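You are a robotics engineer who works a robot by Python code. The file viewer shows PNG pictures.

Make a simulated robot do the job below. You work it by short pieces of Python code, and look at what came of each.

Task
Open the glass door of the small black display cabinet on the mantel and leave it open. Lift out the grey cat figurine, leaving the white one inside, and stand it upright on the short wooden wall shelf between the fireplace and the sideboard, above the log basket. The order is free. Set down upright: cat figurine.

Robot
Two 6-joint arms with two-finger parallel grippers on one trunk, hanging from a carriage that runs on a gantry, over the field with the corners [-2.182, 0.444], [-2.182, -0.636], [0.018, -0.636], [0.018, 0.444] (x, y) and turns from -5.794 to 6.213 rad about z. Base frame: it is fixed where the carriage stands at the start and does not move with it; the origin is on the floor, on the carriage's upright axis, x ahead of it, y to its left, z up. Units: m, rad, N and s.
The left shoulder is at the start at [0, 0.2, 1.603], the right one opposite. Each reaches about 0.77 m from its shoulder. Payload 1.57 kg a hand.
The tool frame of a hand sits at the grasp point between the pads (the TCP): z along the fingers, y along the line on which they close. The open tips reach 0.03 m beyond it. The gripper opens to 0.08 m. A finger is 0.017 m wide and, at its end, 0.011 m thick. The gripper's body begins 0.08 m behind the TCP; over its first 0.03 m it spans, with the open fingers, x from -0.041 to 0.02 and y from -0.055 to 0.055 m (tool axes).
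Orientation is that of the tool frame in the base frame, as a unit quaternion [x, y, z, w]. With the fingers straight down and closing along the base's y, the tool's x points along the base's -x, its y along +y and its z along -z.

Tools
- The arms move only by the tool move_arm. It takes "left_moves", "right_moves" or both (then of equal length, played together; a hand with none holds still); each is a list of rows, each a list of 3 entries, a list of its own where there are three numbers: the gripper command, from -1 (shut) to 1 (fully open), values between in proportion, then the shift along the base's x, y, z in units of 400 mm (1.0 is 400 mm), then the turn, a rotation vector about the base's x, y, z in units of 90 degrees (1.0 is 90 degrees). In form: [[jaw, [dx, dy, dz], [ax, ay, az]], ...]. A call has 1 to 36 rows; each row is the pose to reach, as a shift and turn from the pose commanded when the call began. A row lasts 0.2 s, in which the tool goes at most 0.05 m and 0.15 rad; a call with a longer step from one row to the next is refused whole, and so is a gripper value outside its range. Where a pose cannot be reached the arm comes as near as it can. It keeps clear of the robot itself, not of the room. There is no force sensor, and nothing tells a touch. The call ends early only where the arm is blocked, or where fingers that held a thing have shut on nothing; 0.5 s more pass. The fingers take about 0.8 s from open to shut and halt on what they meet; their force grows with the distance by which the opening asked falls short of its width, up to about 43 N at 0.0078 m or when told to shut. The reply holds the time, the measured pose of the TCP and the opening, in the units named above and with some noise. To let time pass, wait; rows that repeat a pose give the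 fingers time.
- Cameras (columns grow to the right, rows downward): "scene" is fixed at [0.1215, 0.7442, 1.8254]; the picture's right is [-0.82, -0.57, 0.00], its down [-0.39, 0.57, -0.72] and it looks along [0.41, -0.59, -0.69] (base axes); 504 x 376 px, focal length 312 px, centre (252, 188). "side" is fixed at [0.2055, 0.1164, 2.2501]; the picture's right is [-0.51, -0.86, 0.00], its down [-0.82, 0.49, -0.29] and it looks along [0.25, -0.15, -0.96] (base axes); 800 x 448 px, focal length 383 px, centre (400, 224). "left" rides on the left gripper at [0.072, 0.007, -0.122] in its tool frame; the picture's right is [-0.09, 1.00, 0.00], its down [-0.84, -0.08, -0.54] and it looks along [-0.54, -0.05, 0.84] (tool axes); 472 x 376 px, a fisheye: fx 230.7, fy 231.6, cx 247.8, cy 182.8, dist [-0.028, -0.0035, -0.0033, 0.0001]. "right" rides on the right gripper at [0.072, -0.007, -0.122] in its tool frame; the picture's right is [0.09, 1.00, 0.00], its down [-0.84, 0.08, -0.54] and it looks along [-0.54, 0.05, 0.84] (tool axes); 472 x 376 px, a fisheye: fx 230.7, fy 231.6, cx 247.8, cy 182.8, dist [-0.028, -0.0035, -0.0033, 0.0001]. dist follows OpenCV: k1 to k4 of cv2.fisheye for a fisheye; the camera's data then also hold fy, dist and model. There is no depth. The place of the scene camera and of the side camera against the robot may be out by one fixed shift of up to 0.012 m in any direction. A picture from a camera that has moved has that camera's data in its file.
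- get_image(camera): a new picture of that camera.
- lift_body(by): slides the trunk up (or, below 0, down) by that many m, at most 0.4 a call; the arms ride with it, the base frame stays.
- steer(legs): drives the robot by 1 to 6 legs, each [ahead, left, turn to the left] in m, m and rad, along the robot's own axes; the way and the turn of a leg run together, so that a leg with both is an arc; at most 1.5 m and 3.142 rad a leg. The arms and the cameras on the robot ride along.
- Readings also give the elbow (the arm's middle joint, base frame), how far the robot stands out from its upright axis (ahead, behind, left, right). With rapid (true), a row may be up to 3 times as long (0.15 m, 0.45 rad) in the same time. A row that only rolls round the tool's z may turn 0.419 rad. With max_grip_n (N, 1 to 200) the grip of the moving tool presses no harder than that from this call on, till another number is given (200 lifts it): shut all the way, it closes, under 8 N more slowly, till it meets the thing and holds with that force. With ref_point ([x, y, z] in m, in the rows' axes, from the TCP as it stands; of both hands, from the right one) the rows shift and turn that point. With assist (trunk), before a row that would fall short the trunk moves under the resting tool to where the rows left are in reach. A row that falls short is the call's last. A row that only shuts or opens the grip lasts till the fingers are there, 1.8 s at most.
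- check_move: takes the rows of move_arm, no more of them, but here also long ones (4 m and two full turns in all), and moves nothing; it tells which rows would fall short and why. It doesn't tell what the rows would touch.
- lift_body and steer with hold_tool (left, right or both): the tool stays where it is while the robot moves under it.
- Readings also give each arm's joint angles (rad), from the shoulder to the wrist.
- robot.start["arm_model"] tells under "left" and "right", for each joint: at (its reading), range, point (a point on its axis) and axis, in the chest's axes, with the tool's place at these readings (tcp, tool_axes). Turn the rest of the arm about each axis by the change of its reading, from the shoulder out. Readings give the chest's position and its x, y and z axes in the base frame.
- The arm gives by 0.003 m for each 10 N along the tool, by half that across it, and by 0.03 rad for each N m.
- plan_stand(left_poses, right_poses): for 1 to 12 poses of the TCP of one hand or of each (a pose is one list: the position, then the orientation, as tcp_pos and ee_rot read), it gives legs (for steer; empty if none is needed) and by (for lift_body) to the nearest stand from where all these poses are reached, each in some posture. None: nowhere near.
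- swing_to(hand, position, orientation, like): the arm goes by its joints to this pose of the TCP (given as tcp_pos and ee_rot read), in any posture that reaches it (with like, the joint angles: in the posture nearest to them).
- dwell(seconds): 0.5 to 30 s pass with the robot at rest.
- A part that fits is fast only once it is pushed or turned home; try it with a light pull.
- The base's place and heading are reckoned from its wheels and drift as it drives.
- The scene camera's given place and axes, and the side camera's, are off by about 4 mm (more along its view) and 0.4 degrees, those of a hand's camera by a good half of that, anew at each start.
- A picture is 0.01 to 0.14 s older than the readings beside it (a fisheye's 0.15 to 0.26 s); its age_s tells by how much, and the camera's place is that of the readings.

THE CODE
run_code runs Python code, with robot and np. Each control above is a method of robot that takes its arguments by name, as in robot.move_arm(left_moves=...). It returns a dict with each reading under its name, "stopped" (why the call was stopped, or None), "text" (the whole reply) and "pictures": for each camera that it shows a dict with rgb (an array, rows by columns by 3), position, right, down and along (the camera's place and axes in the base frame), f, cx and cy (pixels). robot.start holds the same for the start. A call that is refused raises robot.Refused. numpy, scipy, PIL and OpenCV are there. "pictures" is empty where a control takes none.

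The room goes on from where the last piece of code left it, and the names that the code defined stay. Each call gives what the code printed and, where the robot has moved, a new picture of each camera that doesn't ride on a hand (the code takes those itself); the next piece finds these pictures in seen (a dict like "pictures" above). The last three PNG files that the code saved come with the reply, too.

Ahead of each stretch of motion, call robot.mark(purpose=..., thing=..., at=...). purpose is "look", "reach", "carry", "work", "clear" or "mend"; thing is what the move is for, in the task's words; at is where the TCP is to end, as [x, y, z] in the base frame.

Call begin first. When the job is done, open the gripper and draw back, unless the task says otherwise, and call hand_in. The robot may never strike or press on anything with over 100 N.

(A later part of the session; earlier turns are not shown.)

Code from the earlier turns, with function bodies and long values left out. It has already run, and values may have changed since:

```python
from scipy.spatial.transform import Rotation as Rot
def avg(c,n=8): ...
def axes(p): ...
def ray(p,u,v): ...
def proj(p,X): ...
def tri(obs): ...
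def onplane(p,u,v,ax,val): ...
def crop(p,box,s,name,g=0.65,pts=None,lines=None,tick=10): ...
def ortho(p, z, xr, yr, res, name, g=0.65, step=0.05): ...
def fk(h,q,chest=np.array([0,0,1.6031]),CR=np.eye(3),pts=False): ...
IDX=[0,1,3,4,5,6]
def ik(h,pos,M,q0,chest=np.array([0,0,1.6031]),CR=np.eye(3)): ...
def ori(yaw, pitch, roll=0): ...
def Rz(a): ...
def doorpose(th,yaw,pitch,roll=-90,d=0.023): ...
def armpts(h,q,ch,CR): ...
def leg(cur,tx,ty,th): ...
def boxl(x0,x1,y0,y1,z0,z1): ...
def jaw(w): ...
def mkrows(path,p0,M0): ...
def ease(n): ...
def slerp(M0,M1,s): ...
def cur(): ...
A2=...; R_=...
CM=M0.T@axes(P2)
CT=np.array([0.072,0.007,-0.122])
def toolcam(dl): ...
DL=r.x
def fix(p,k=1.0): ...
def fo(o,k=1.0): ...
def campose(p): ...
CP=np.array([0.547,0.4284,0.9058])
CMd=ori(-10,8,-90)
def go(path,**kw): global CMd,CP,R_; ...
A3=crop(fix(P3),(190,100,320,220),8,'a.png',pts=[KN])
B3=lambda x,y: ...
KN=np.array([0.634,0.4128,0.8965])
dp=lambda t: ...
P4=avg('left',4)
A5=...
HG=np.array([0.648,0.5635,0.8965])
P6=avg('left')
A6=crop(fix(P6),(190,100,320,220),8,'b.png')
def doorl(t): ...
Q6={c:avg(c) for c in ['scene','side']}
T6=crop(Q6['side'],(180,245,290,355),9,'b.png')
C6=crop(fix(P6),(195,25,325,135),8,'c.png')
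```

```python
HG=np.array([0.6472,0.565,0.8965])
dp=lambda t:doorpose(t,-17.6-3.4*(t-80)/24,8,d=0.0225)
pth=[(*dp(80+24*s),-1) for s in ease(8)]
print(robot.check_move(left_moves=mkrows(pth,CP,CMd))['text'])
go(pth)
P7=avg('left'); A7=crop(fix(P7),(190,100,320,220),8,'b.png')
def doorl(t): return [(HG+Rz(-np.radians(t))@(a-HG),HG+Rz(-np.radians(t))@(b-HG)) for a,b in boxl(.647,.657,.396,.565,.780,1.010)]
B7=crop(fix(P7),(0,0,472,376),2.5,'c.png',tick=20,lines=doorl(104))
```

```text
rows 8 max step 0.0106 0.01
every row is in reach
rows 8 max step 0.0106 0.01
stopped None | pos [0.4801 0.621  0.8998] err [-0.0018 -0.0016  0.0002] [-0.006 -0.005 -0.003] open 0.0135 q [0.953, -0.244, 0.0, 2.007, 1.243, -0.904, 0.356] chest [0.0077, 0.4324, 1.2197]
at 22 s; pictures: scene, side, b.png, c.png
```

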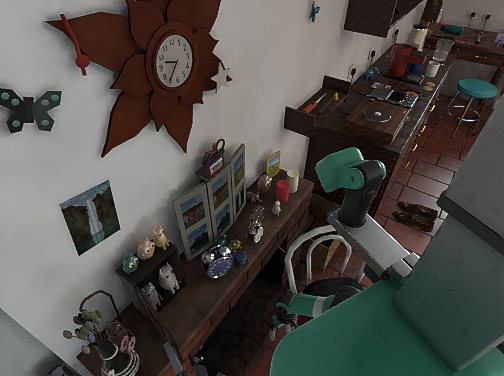

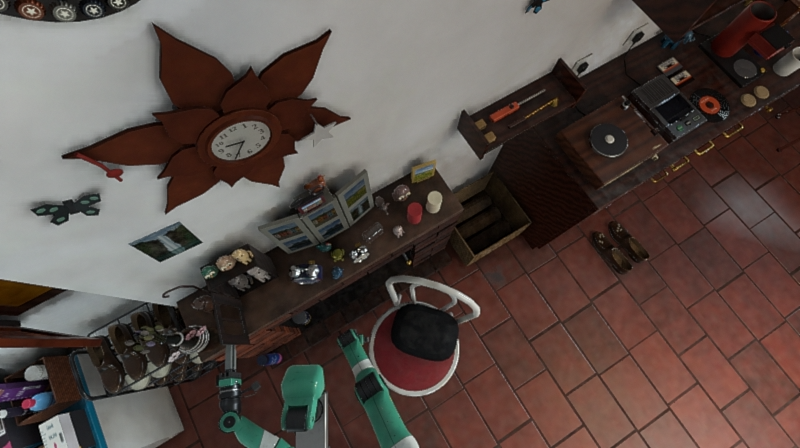

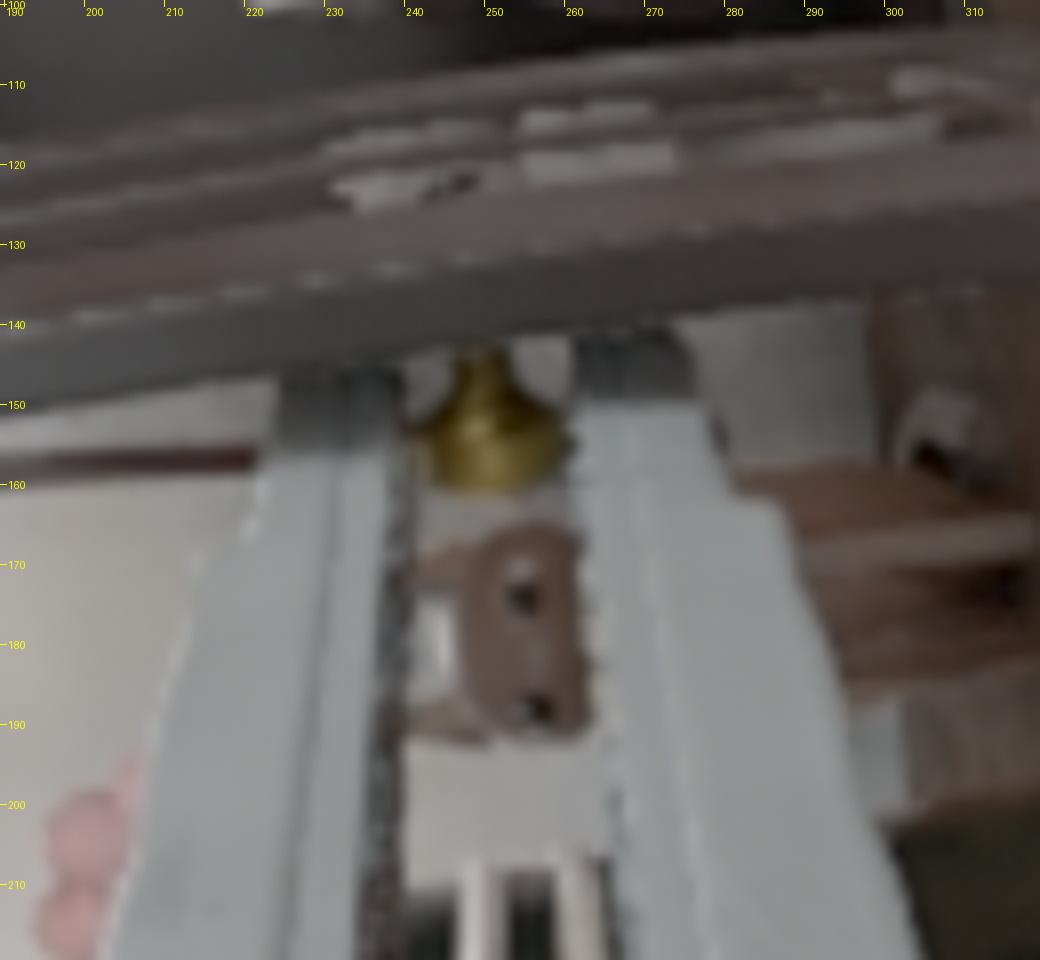

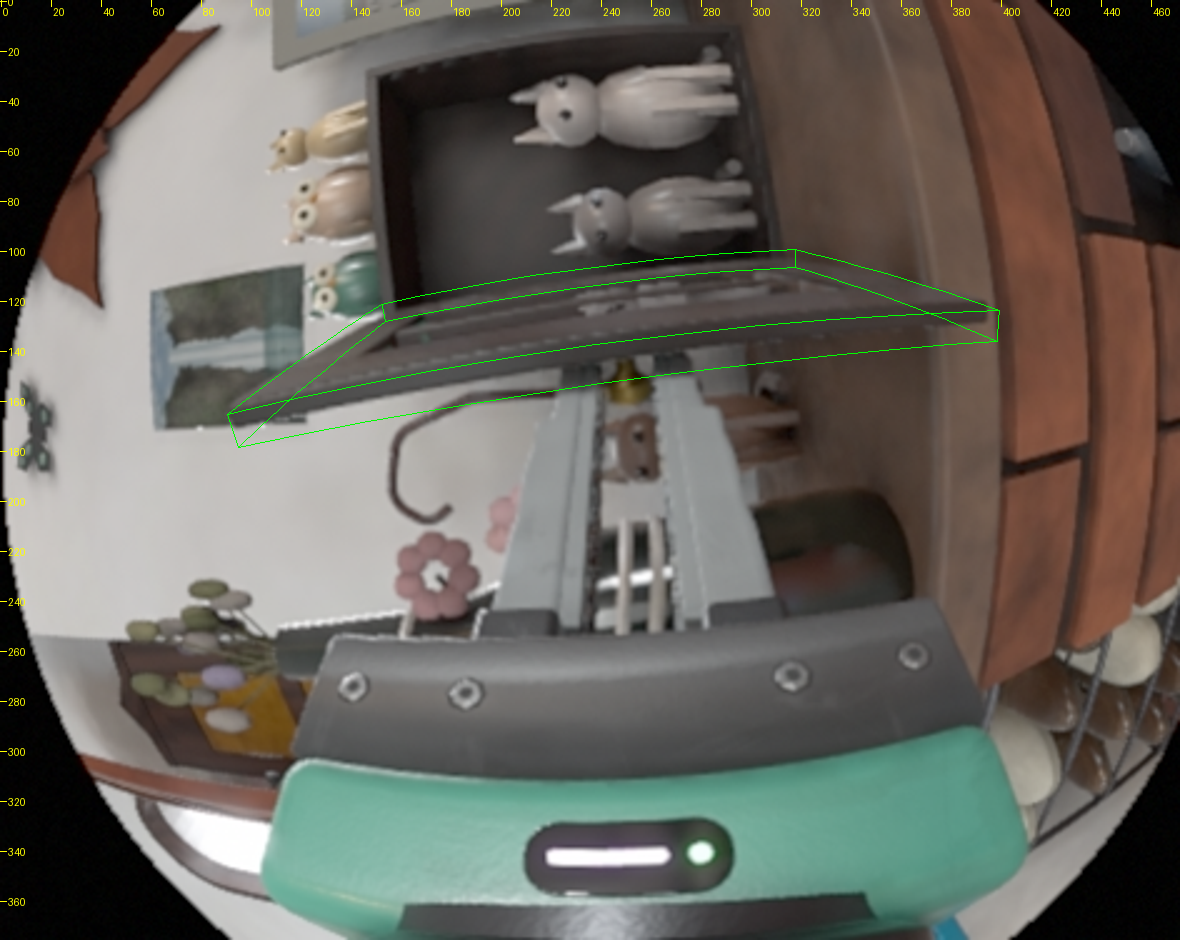

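```python
C7=crop(fix(P7),(195,5,325,125),8,'c.png')
```

```text
at 22 s; pictures: c.png
```

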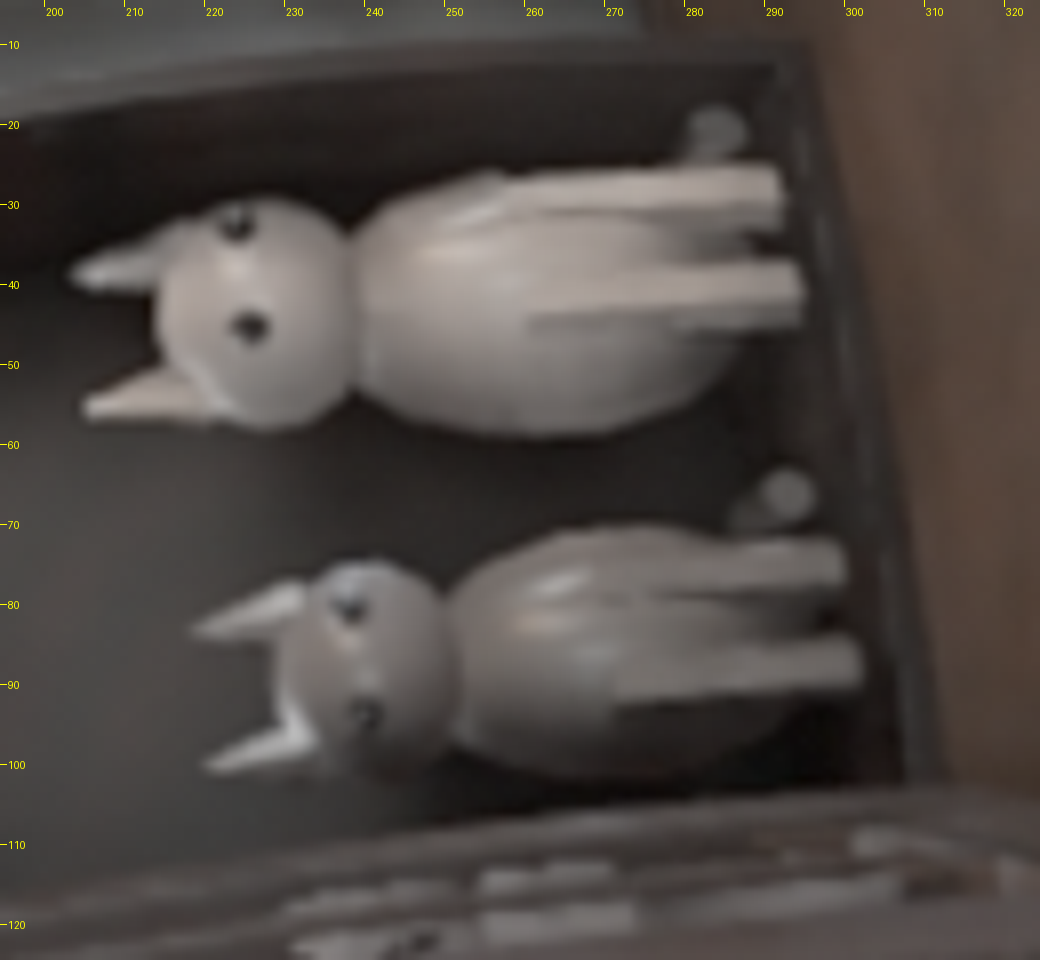

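```python
print('grey right eye',tri([C7(349,606),A6(425,125),A5(510,608),fo(A2(615,745)),B3(664,581)]))
print('grey right ear',tri([C7(190,631),A6(263,131),fo(A2(521,726))]))
print('grey left ear',tri([C7(203,768),fo(A2(531,796))]))
print('white eyeL',tri([C7(250,327),C6(281,424),fo(A2(560,577)),A3(475,684)]))
print('paw R',tri([C7(845,562),C6(878,665),T6(622,380)]),'paw L',tri([C7(860,660),T6(572,408)]))
print('tail tip',tri([C7(787,495),C6(824,592),T6(648,342)]))
for n,o,x in [('head R',(365,560),.70),('head L',(385,783),.70),('head top',(272,675),.70),('neck',(455,665),.70),('body R',(630,522),.706),('body L',(640,780),.706),('white body L',(540,437),.705),('wall edge',(600,812),.66),('floor front',(885,650),.66),('mantel',(928,650),.66),('eye L',(365,715),.683)]:
    print(n,onplane(*C7(*o),0,x))
ortho(Q6['side'],0.79,(0.62,0.78),(0.38,0.62),0.00025,'a.png',step=0.02)
```

```text
grey right eye (array([0.6798, 0.5121, 0.8826]), [[1.5, 0.6], [-0.4, -0.5], [-0.5, -1.1], [-1.2, 0.4], [0.6, 0.9]])
grey right ear (array([0.6968, 0.5082, 0.9121]), [[1.6, 0.1], [-0.2, -0.6], [-1.6, 0.5]])
grey left ear (array([0.6974, 0.5354, 0.9127]), [[1.8, -0.3], [-1.9, 0.4]])
white eyeL (array([0.6761, 0.4526, 0.8945]), [[1.3, 0.3], [-0.4, -0.7], [-1.5, 0.2], [0.5, 0.4]])
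paw R (array([0.6724, 0.5101, 0.7886]), [[1.0, -0.7], [-0.6, -0.7], [-0.6, 0.1]]) paw L (array([0.6711, 0.5307, 0.7908]), [[0.1, -0.4], [-0.2, 0.0]])
tail tip (array([0.6798, 0.4935, 0.7951]), [[1.2, -0.8], [-0.7, -1.4], [-1.0, 0.2]])
head R [0.7    0.4965 0.8787]
head L [0.7    0.5429 0.8808]
head top [0.7    0.5182 0.8998]
neck [0.7    0.5205 0.864 ]
body R [0.706  0.4915 0.8231]
body L [0.706  0.5468 0.8291]
white body L [0.705  0.4713 0.8392]
wall edge [0.66   0.5581 0.8475]
floor front [0.66   0.5317 0.79  ]
mantel [0.66   0.532  0.7814]
eye L [0.683  0.5319 0.8842]
at 22 s; pictures: a.png
```

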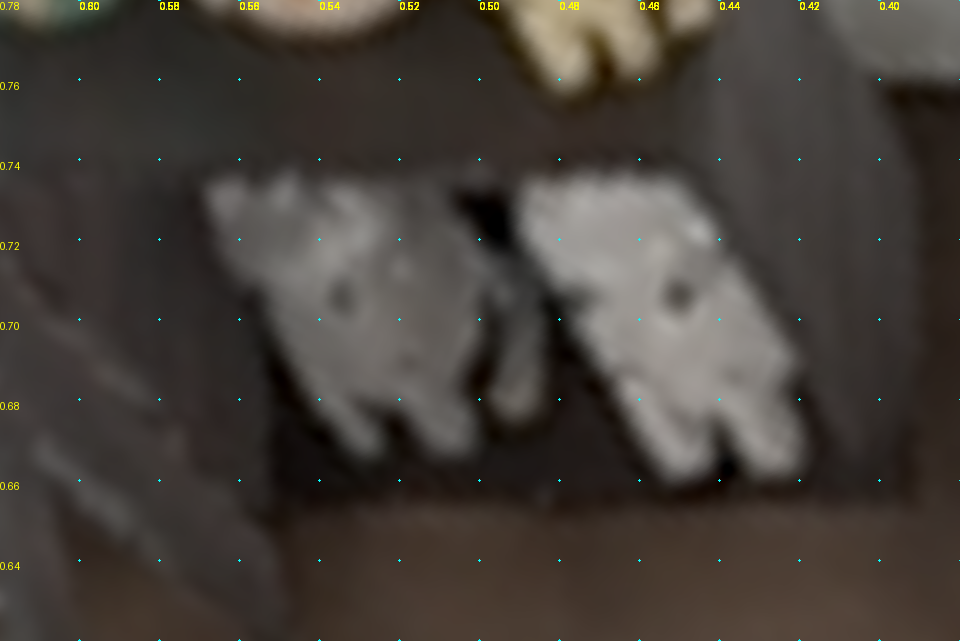

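```python
TC=toolcam(DL)
for uv in [(292,139),(296,147),(301,159),(309,161),(318,180),(329,205),(342,234)]:
    print(uv,onplane(TC,*uv,0,0.0075)-[0,0.0205,0])
from scipy.interpolate import PchipInterpolator, CubicSpline
def handpts(w):
    pts=[]
    for sg in (-1,1):
        for z,t in [(0.03,.010),(0.02,.011),(0.01,.012),(0.003,.012),(0.002,.017),(-.01,.017),(-.02,.018),(-.03,.018),(-.04,.018),(-.05,.019),(-.06,.02),(-.07,.02)]:
            for x in (-.0085,.0085):
                pts+=[[x,sg*w/2,z],[x,sg*(w/2+t),z]]
        for z in (-.08,-.095,-.11,-.15,-.2):
            for x in (-.041,-.01,.02): pts.append([x,sg*.055,z])
        for x,z in [(.055,-.13),(.089,-.111),(.103,-.132),(.07,-.155)]: pts.append([x,.007+sg*.022,z])
    return np.array(pts)
def boxd(X,lo,hi):
    d=np.maximum(np.array(lo)-X,X-np.array(hi)); return (np.linalg.norm(np.maximum(d,0),axis=1)+np.minimum(d.max(1),0)).min()
def clear(p,M,w,th=102):
    X=p+handpts(w)@M.T; Xd=HG+(X-HG)@Rz(np.radians(th)).T
    return round(boxd(Xd,[.647,.396,.78],[.657,.565,1.01]),4),round(boxd(X,[.659,.557,.78],[.745,.565,1.01]),4),round(boxd(X,[.515,-.4,.6],[.77,.78,.78]),4)
def spline(way,n,ez=True):
    # way: rows of [tipx,tipy,tipz,yaw,pitch,roll,opening]; the point is the grip point 0.0225 ahead of the TCP
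    W=np.array(way,float); d=np.maximum(np.linalg.norm(np.diff(W[:,:3],axis=0),axis=1)/0.02,np.linalg.norm(np.diff(W[:,3:6],axis=0),axis=1)/6.5)
    t=np.r_[0,np.cumsum(d)]; f=PchipInterpolator(t/t[-1],W); out=[]
    for s in (ease(n) if ez else np.arange(1,n+1)/n):
        v=f(s); M=ori(*v[3:6]); out.append((v[:3]-0.0225*M[:,2],M,jaw(v[6])))
    return out
def report(pth):
    ch=np.array(R_['chest position']); CR=np.array(R_['chest axes']).T; q=np.array(R_['left_joint angles'])
    RP=armpts('right',R_['right_joint angles'],ch,CR)
    for p,M,j in pth:
        q,e=ik('left',p,M,q,ch,CR)
        print(p.round(3),q[IDX].round(2),round(e,4),[float(c) for c in clear(p,M,max(0.013,(j+1)*.04))],np.linalg.norm(armpts('left',q,ch,CR)[:,None]-RP[None],axis=2).min().round(3))
g0=CP+0.0225*CMd[:,2]; print(g0)
GC=np.array([0.698,0.519,0.863]); YW=9
gpre=GC-0.085*ori(YW,0)[:,2]+[0,0,0.004]
way=[[*g0,-21,8,-90,0.03],[0.470,0.6255,0.897,-17,8,-90,0.034],[0.448,0.620,0.896,-14,9,-84,0.038],[0.445,0.585,0.893,-10,10,-66,0.042],[0.470,0.530,0.887,-7,12,-40,0.047],[0.535,0.500,0.877,1,14,-12,0.05],[*gpre,YW,15,0,0.05]]
pth=spline(way,21); mkrows(pth,CP,CMd); report(pth)
report([(GC-0.0225*ori(YW,15)[:,2],ori(YW,15),jaw(0.05))])
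```

```text
(292, 139) [0.0075 0.0102 0.0299]
(296, 147) [0.0075 0.0105 0.0157]
(301, 159) [ 0.0075  0.0102 -0.0018]
(309, 161) [ 0.0075  0.0145 -0.005 ]
(318, 180) [ 0.0075  0.0144 -0.0259]
(329, 205) [ 0.0075  0.0143 -0.0465]
(342, 234) [ 0.0075  0.0146 -0.0647]
[0.50271436 0.61462842 0.8965    ]
rows 21 max step 0.0192 0.132
[0.475 0.627 0.9  ] [ 0.99 -0.26  2.03  1.24 -0.92  0.36] 0.0 [0.0111, 0.1611, 0.0915] 0.332
[0.464 0.63  0.9  ] [ 1.02 -0.3   2.06  1.24 -0.93  0.35] 0.0 [0.0133, 0.172, 0.0931] 0.328
[0.452 0.632 0.9  ] [ 1.04 -0.35  2.09  1.25 -0.92  0.33] 0.0 [0.0137, 0.1845, 0.0964] 0.323
[0.434 0.629 0.9  ] [ 1.05 -0.42  2.15  1.25 -0.89  0.28] 0.0 [0.0209, 0.2003, 0.1032] 0.315
[0.426 0.622 0.899] [ 1.   -0.48  2.19  1.21 -0.81  0.22] 0.0 [0.0259, 0.206, 0.1068] 0.306
[0.424 0.611 0.898] [ 0.88 -0.51  2.21  1.13 -0.68  0.18] 0.0 [0.024, 0.2046, 0.1065] 0.292
[0.423 0.596 0.897] [ 0.72 -0.54  2.22  0.99 -0.51  0.21] 0.0 [0.0231, 0.203, 0.1055] 0.276
[0.424 0.581 0.896] [ 0.54 -0.55  2.23  0.69 -0.37  0.39] 0.0 [0.0267, 0.2016, 0.1037] 0.262
[0.429 0.564 0.895] [ 0.36 -0.53  2.23  0.13 -0.31  0.83] 0.0 [0.0224, 0.197, 0.0994] 0.247
[0.438 0.547 0.893] [ 0.21 -0.49  2.21 -0.34 -0.37  1.17] 0.0 [0.0229, 0.1905, 0.0937] 0.235
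[0.448 0.533 0.892] [ 0.11 -0.44  2.18 -0.57 -0.45  1.27] 0.0 [0.0296, 0.1811, 0.0884] 0.226
[0.46  0.522 0.89 ] [ 0.04 -0.38  2.14 -0.69 -0.53  1.27] 0.0 [0.0343, 0.1693, 0.0836] 0.219
[0.475 0.512 0.888] [-0.02 -0.3   2.09 -0.78 -0.62  1.22] 0.0 [0.0374, 0.1542, 0.0802] 0.215
[0.493 0.504 0.885] [-0.05 -0.22  2.02 -0.83 -0.68  1.15] 0.0 [0.0404, 0.138, 0.0798] 0.213
[0.51  0.5   0.883] [-0.05 -0.15  1.96 -0.86 -0.72  1.09] 0.0 [0.0403, 0.1218, 0.0801] 0.216
[0.527 0.499 0.881] [-0.05 -0.09  1.89 -0.88 -0.73  1.04] 0.0 [0.0375, 0.106, 0.0799] 0.221
[0.543 0.499 0.879] [-0.04 -0.03  1.82 -0.9  -0.75  1.01] 0.0 [0.0338, 0.0905, 0.0795] 0.227
[0.559 0.499 0.877] [-0.02  0.02  1.76 -0.92 -0.75  1.  ] 0.0 [0.0299, 0.0758, 0.0789] 0.226
[0.573 0.5   0.875] [-0.01  0.07  1.69 -0.94 -0.76  0.99] 0.0 [0.0259, 0.0628, 0.0782] 0.225
[0.584 0.501 0.874] [-0.    0.11  1.64 -0.96 -0.76  1.  ] 0.0 [0.0221, 0.0519, 0.0681] 0.226
[0.593 0.502 0.873] [ 0.01  0.14  1.6  -0.97 -0.76  1.  ] 0.0 [0.019, 0.0438, 0.0603] 0.226
[0.677 0.516 0.869] [ 0.14  0.4   1.2  -1.02 -0.57  1.08] 0.0 [0.0019, -0.0007, 0.0235] 0.262
at 22 s; pictures: none, as the robot has not moved
```

```python
def handpts(w):
    pts=[]
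    for sg in (-1,1):
        for z in np.arange(0.03,-0.071,-0.004):
            t=0.0107 if z>0 else 0.015
            for x in (-.0085,.0085): pts+=[[x,sg*w/2,z],[x,sg*(w/2+t),z]]
        for z in (-.08,-.095,-.11,-.15,-.2):
            for x in (-.041,-.01,.02): pts.append([x,sg*.055,z])
        for x,z in [(.055,-.13),(.089,-.111),(.103,-.132),(.07,-.155)]: pts.append([x,.007+sg*.022,z])
    return np.array(pts)
YW=7; gpre=GC-0.075*ori(YW,0)[:,2]+[0,0,0.003]
w1=[0.450,0.626,0.8975,-15,9,-87,0.036]
pa=[(CP+[-0.001,-0.0005,0],CMd,jaw(0.03))]+spline([[*g0,-21,8,-90,0.03],[0.475,0.6235,0.897,-18,8,-90,0.033],w1],4)
robot.mark(purpose="clear",thing="glass door of the display cabinet",at=pa[-1][0].round(3).tolist())
go(pa)
if R_['stopped'] is None:
    pb=spline([w1,[0.443,0.585,0.893,-10,10,-66,0.042],[0.470,0.532,0.887,-7,12,-40,0.047],[0.535,0.504,0.877,1,14,-12,0.05],[*gpre,YW,15,0,0.05]],18)
    robot.mark(purpose="reach",thing="grey cat figurine",at=[0.677,0.516,0.869])
    go(pb)
P8=avg('left')
B8=crop(fix(P8),(0,0,472,376),2.5,'b.png',tick=20,lines=doorl(102))
C8=crop(fix(P8),(160,25,320,185),6,'c.png')
```

```text
rows 5 max step 0.0169 0.039
stopped None | pos [0.4294 0.6319 0.9024] err [0.0009 0.0001 0.0014] [ 0.002 -0.003  0.004] open 0.0365 q [1.063, -0.438, 0.0, 2.169, 1.236, -0.901, 0.283] chest [0.0078, 0.4346, 1.2205]
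rows 18 max step 0.0205 0.144
stopped None | pos [0.6019 0.5074 0.8723] err [-0.0001  0.0002  0.0005] [-0.     0.001 -0.004] open 0.0495 q [0.052, 0.15, 0.0, 1.583, -0.904, -0.686, 0.932] chest [0.0077, 0.4345, 1.2205]
at 27 s; pictures: scene, side, b.png, c.png
```

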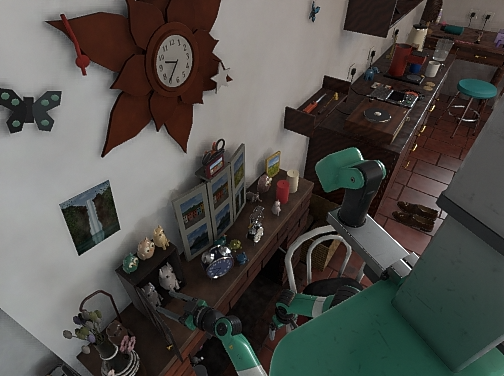

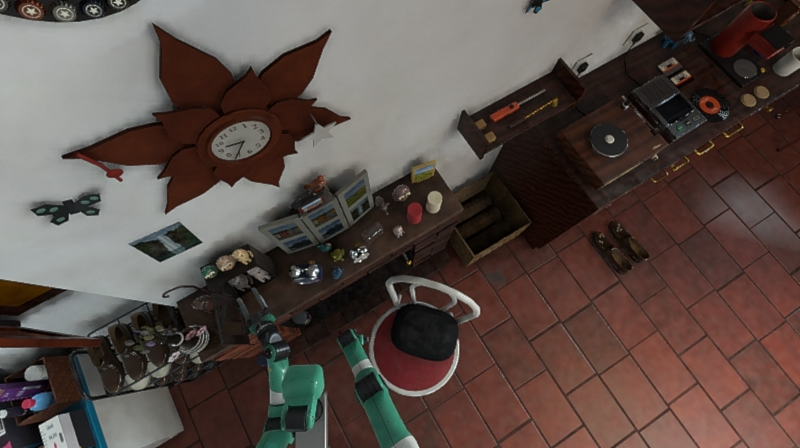

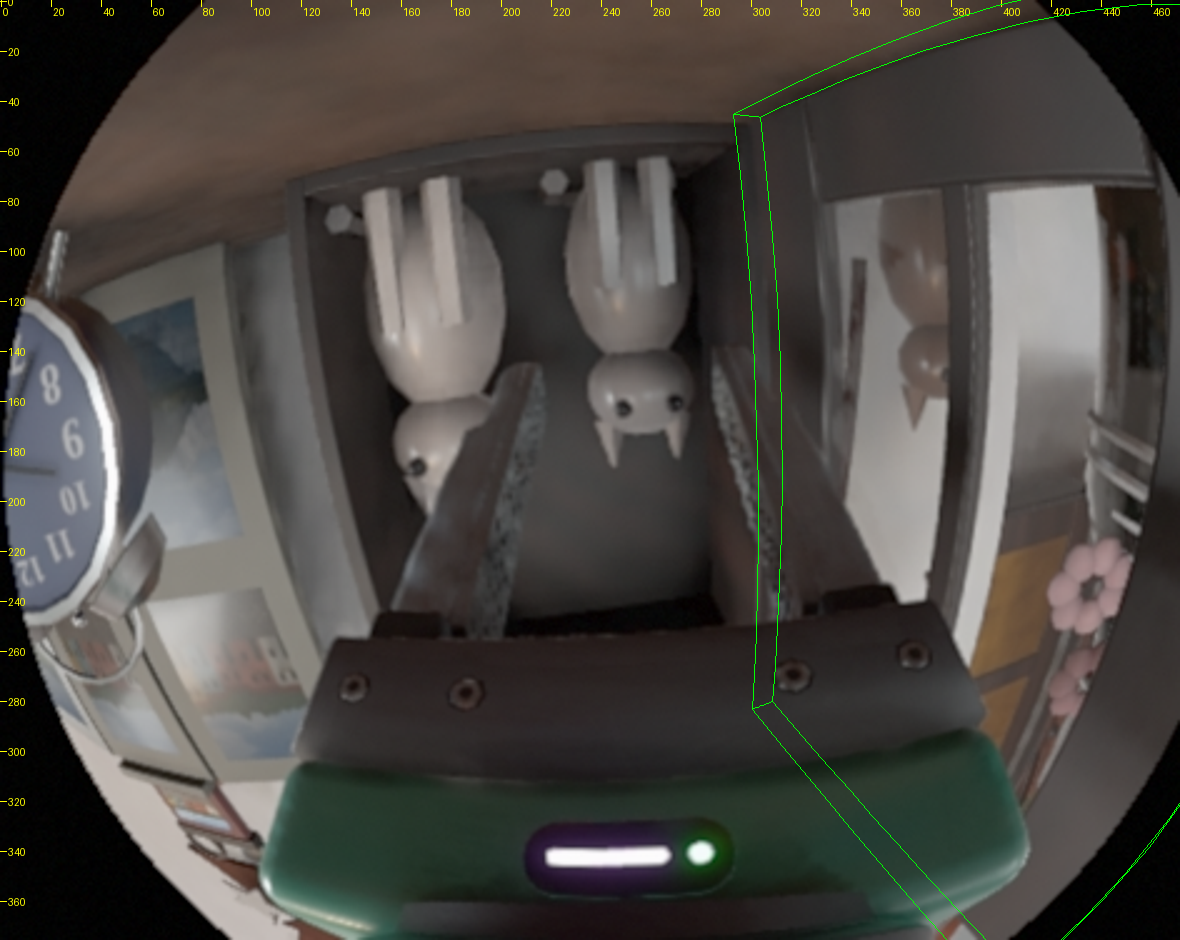

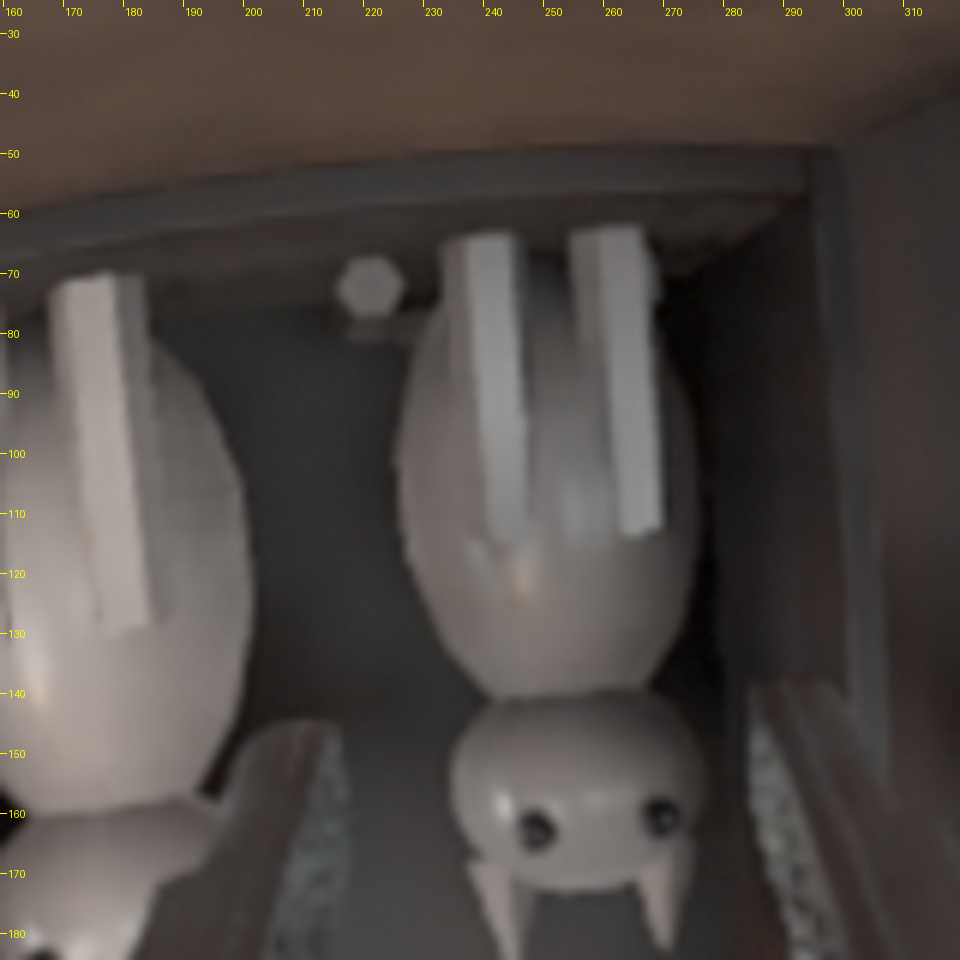

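```python
def at(p,pos,M):
    q=dict(p); q['position']=pos+M@(CT+DL); q['right'],q['down'],q['along']=(M@CM).T; return q
pc,Mc=campose(P8); print(pc-CP,Rot.from_matrix(Mc@CMd.T).as_rotvec())
print('eye R',tri([C8(536,831),C7(349,606),A6(425,125),A5(510,608),fo(A2(615,745)),B3(664,581)]))
print('ear R',tri([B8(615,467),C7(190,631),A6(263,131),fo(A2(521,726))]))
print('ear L',tri([B8(679,459),C7(203,768),fo(A2(531,796))]))
print('head c',tri([C8(579,785),C7(372,671),fo(A2(617,762))]))
print('body c',tri([C8(549,485),C7(635,651)]))
for pp in (fix(P8),at(P8,CP,CMd)):
  for n,o,x in [('head R',(450,785),.696),('head L',(708,775),.696),('neck R',(492,698),.697),('neck L',(650,688),.697),('sh R',(445,640),.70),('sh L',(684,625),.70),('body R',(395,480),.703),('body L',(703,490),.703),('white body L',(253,600),.70),('wall edge',(845,660),.66),('door corner',(845,400),.646),('floor',(600,193),.66),('mantel',(600,145),.66),('paw',(490,232),.672),('tail',(336,288),.68)]:
    print(n,onplane(pp,*C8(*o)[1:],0,x))
```

```text
[ 0.00039956  0.00114285 -0.00149939] [ 0.00207665  0.00341679 -0.00478182]
eye R (array([0.6804, 0.5125, 0.8825]), [[-1.3, 0.6], [1.6, 0.9], [-0.3, -0.2], [-0.4, -1.0], [-1.1, 0.5], [0.7, 0.9]])
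ear R (array([0.6981, 0.5085, 0.9118]), [[-0.7, 1.0], [1.9, 0.5], [0.1, -0.3], [-1.4, 0.3]])
ear L (array([0.6991, 0.5362, 0.9121]), [[-0.9, 1.2], [2.2, 0.3], [-1.5, 0.3]])
head c (array([0.6904, 0.5226, 0.8794]), [[0.4, 2.0], [1.2, 0.3], [0.0, -0.7]])
body c (array([0.6962, 0.5221, 0.828 ]), [[-0.3, 0.6], [0.4, 0.2]])
head R [0.696  0.5013 0.876 ]
head L [0.696  0.5455 0.8789]
neck R [0.697  0.5098 0.8622]
neck L [0.697  0.5367 0.8631]
sh R [0.7    0.503  0.8519]
sh L [0.7    0.544  0.8531]
body R [0.703  0.4973 0.8238]
body L [0.703  0.5498 0.8299]
white body L [0.7    0.4715 0.8412]
wall edge [0.66   0.5597 0.8566]
door corner [0.646  0.5578 0.8194]
floor [0.66   0.5295 0.7861]
mantel [0.66   0.5303 0.7786]
paw [0.672  0.5146 0.7884]
tail [0.68   0.4911 0.7934]
head R [0.696  0.5006 0.8779]
head L [0.696  0.545  0.8808]
neck R [0.697  0.5091 0.8641]
neck L [0.697  0.5361 0.8649]
sh R [0.7    0.5023 0.8537]
sh L [0.7    0.5434 0.8549]
body R [0.703  0.4966 0.8256]
body L [0.703  0.5492 0.8317]
white body L [0.7    0.4708 0.8432]
wall edge [0.66   0.559  0.8583]
door corner [0.646  0.5569 0.8209]
floor [0.66   0.5285 0.7877]
mantel [0.66   0.5292 0.7802]
paw [0.672  0.5137 0.7901]
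tail [0.68   0.4902 0.7952]
at 27 s; pictures: none, as the robot has not moved
```

```python
GC=np.array([0.7015,0.521,0.8622])
pg=spline([[*gpre,7,15,0,0.05],[0.665,0.5160,0.8635,7.5,15,0,0.05],[*(GC+[0,-0.0007,0]),8,15,0,0.05]],8)
print([clear(p,M,0.0495) for p,M,j in pg[-3:]])
go(pg)
P9=avg('left')
B9=crop(fix(P9),(0,0,472,376),2.5,'b.png',tick=20)
C9=crop(fix(P9),(170,80,330,220),6,'c.png')
Q9={c:avg(c) for c in ['scene','side']}
T9=crop(Q9['side'],(200,255,290,345),10,'a.png')
```

```text
[(np.float64(0.0024), np.float64(0.0018), np.float64(0.0231)), (np.float64(0.0026), np.float64(0.0009), np.float64(0.0228)), (np.float64(0.0012), np.float64(0.0003), np.float64(0.0227))]
rows 8 max step 0.0128 0.003
stopped None | pos [0.6801 0.5153 0.8688] err [ 0.0001 -0.002   0.0008] [-0.    -0.    -0.001] open 0.0495 q [0.148, 0.412, 0.0, 1.175, -1.011, -0.536, 1.068] chest [0.0078, 0.4345, 1.2205]
at 29 s; pictures: scene, side, b.png, c.png, a.png
```

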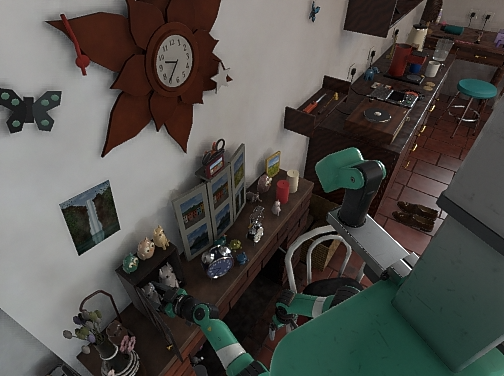

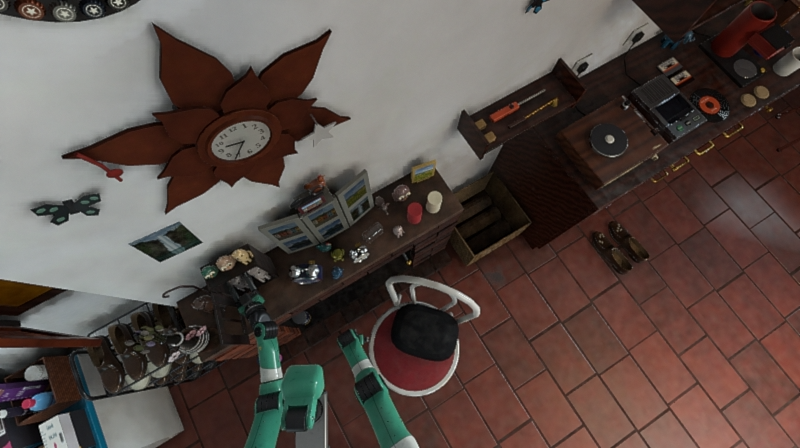

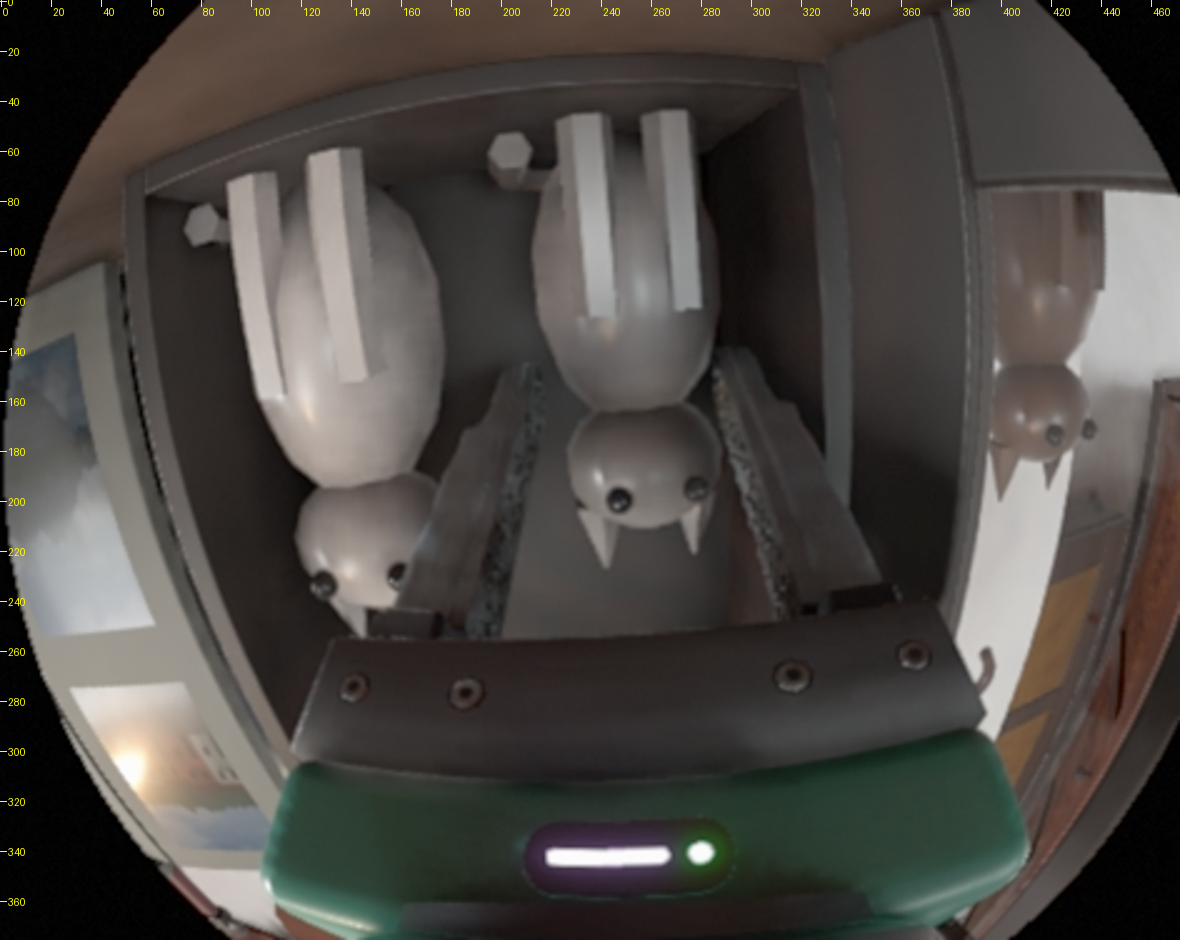

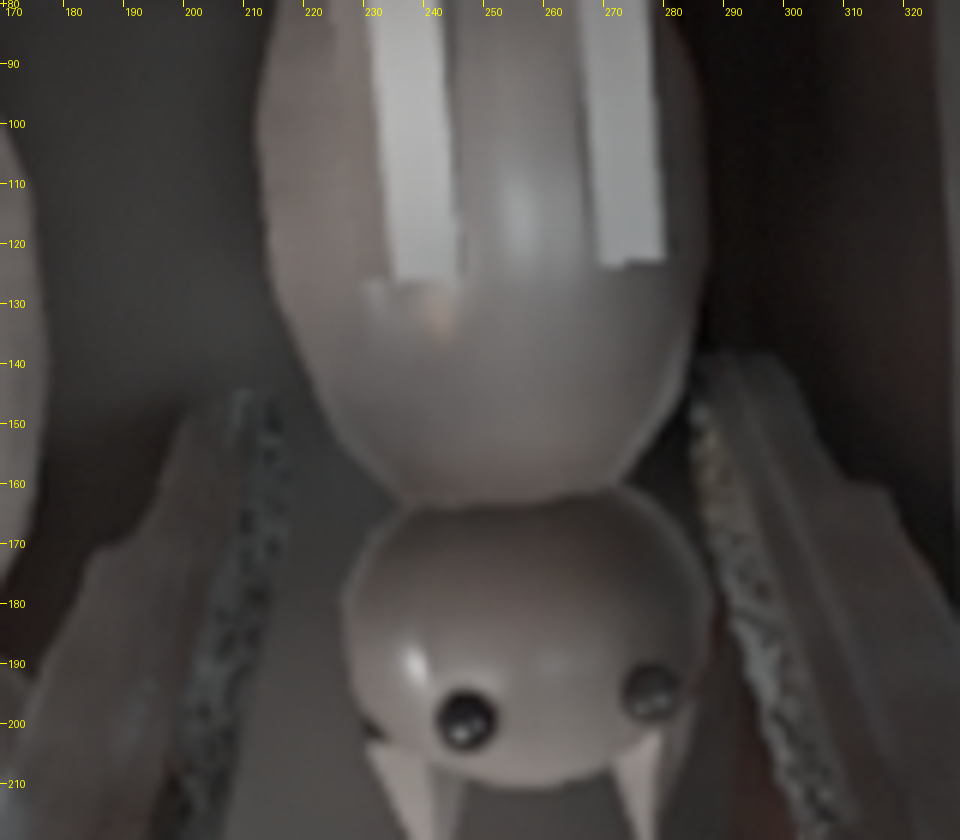

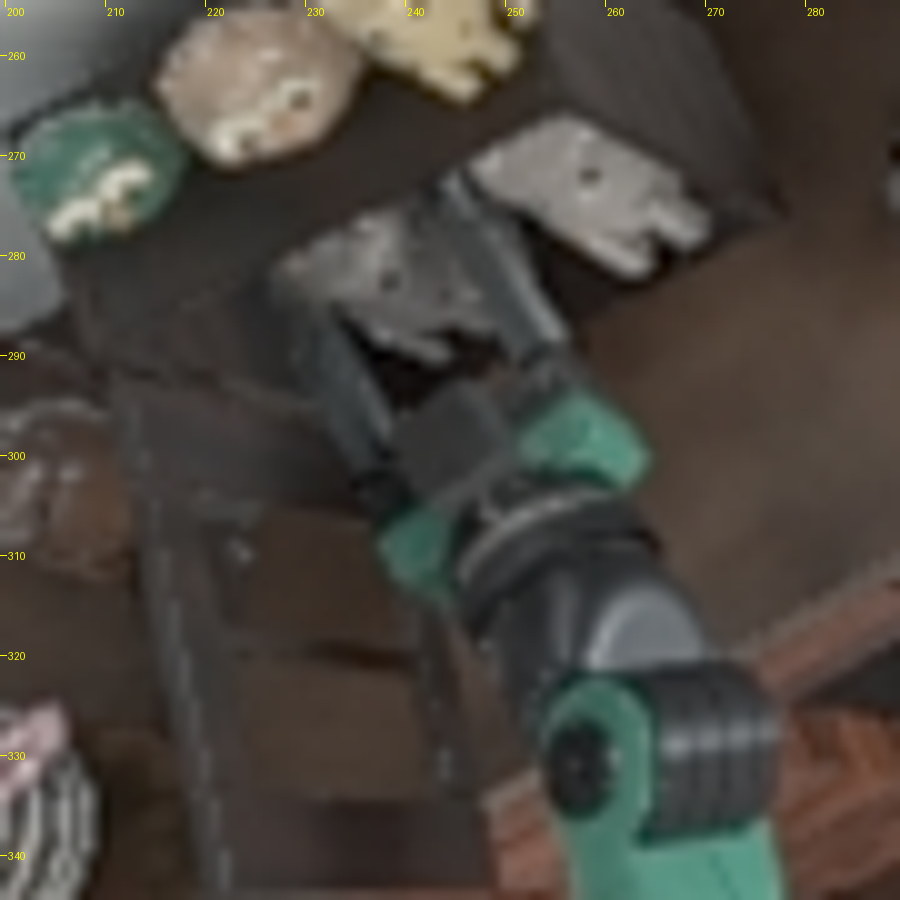

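```python
GG=GC+[0,0.0008,0]; Mg=ori(8,15)
go([(GG-0.0225*Mg[:,2],Mg,-1)],max_grip_n=16)
P10=avg('left'); B10=crop(fix(P10),(170,20,330,240),4,'a.png')
if 0.025<R_['left_opening']<0.047:
    robot.mark(purpose="carry",thing="grey cat figurine",at=[0.635,-0.58,1.068])
    go(spline([[*GG,8,15,0,0],[*(GG+[-0.004,-0.002,0.011]),8,15,0,0],[*(GG+[-0.05,-0.009,0.022]),8,15,0,0],[0.585,0.500,0.892,6,15,0,0]],11))
    P11=avg('left'); B11=crop(fix(P11),(170,20,330,240),4,'b.png')
    Q11={c:avg(c) for c in ['scene','side']}
    S11=crop(Q11['scene'],(110,235,230,355),8,'c.png')
```

```text
rows 1 max step 0.0015 0.0
stopped None | pos [0.6798 0.5178 0.8676] err [-0.0002 -0.001  -0.0004] [0.001 0.    0.   ] open 0.0411 q [0.152, 0.408, 0.0, 1.18, -1.004, -0.534, 1.059] chest [0.0077, 0.4345, 1.2205]
rows 11 max step 0.0169 0.008
stopped None | pos [0.5617 0.4981 0.8969] err [-0.0017  0.0004 -0.0009] [-0.001  0.002 -0.002] open 0.0411 q [-0.023, 0.052, 0.0, 1.812, -0.848, -0.813, 0.84] chest [0.0073, 0.4345, 1.2205]
at 33 s; pictures: scene, side, a.png, b.png, c.png
```

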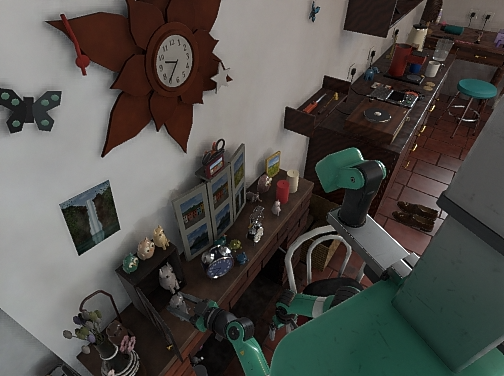

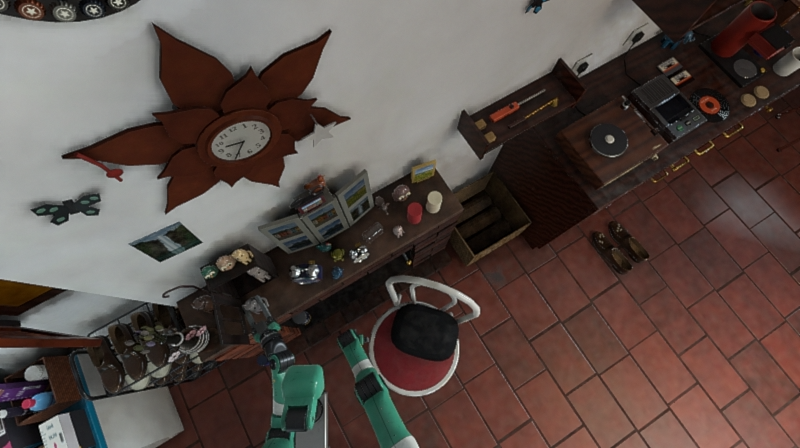

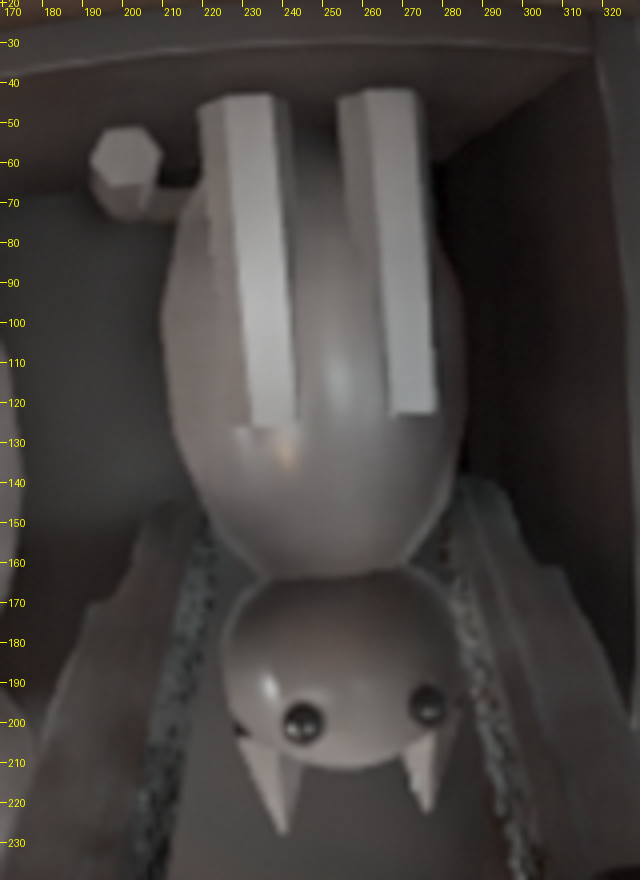

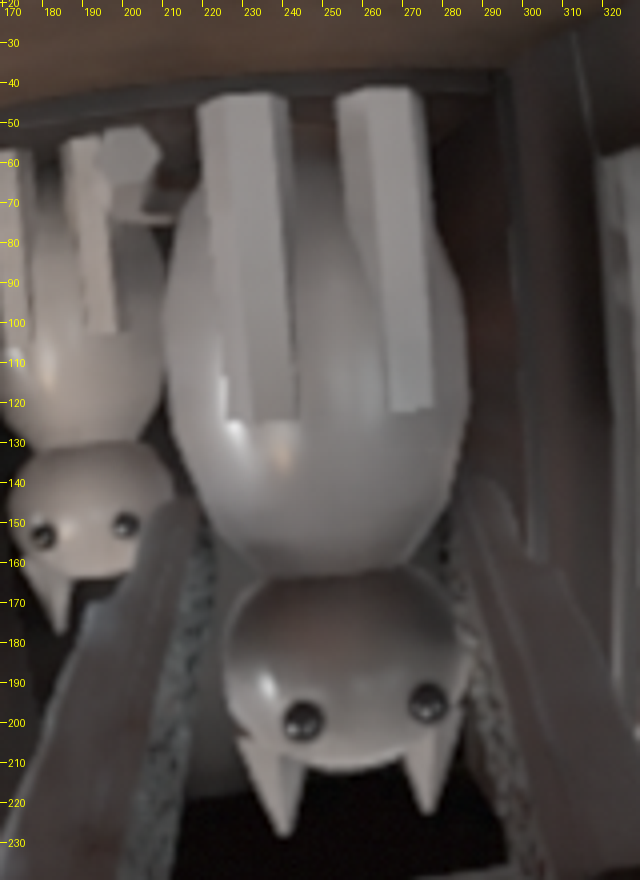

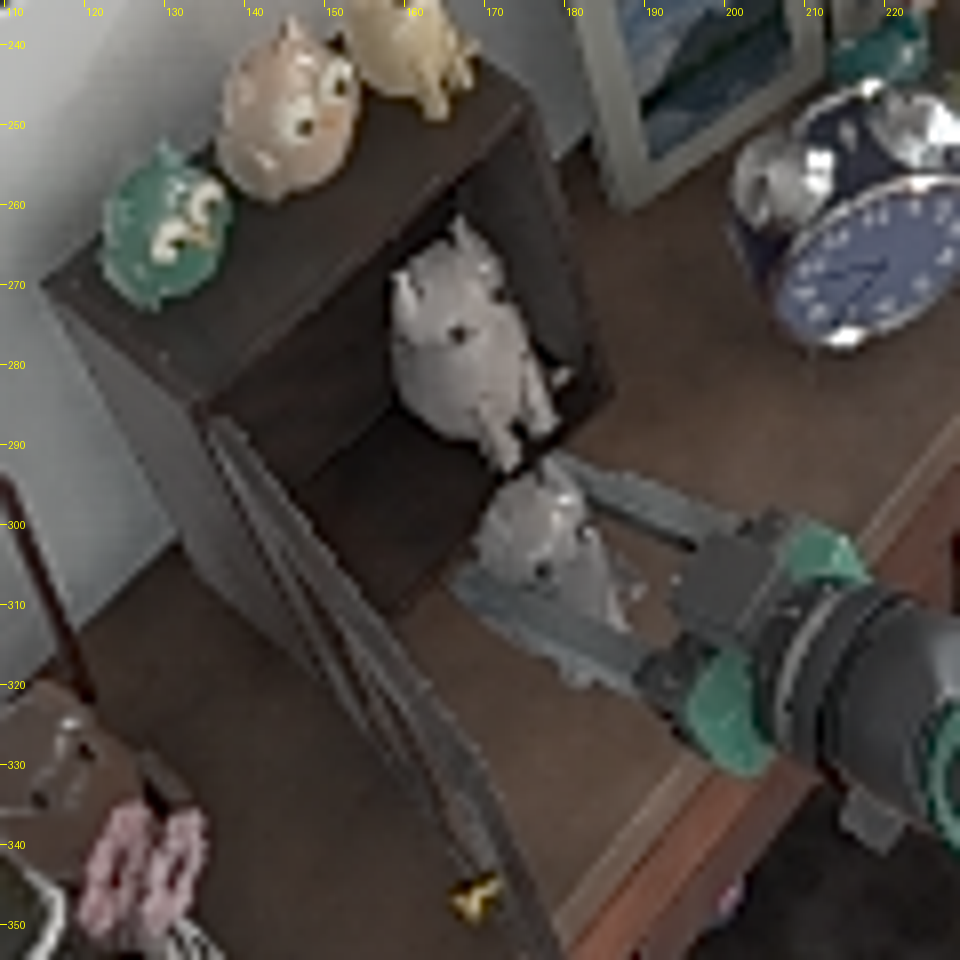

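```python
U=crop(Q11['side'],(375,262,495,342),8,'a.png')
V=crop(Q11['scene'],(275,212,375,302),8,'b.png')
W=crop(Q11['side'],(455,100,525,165),14,'c.png',tick=5)
```

```text
at 33 s; pictures: a.png, b.png, c.png
```

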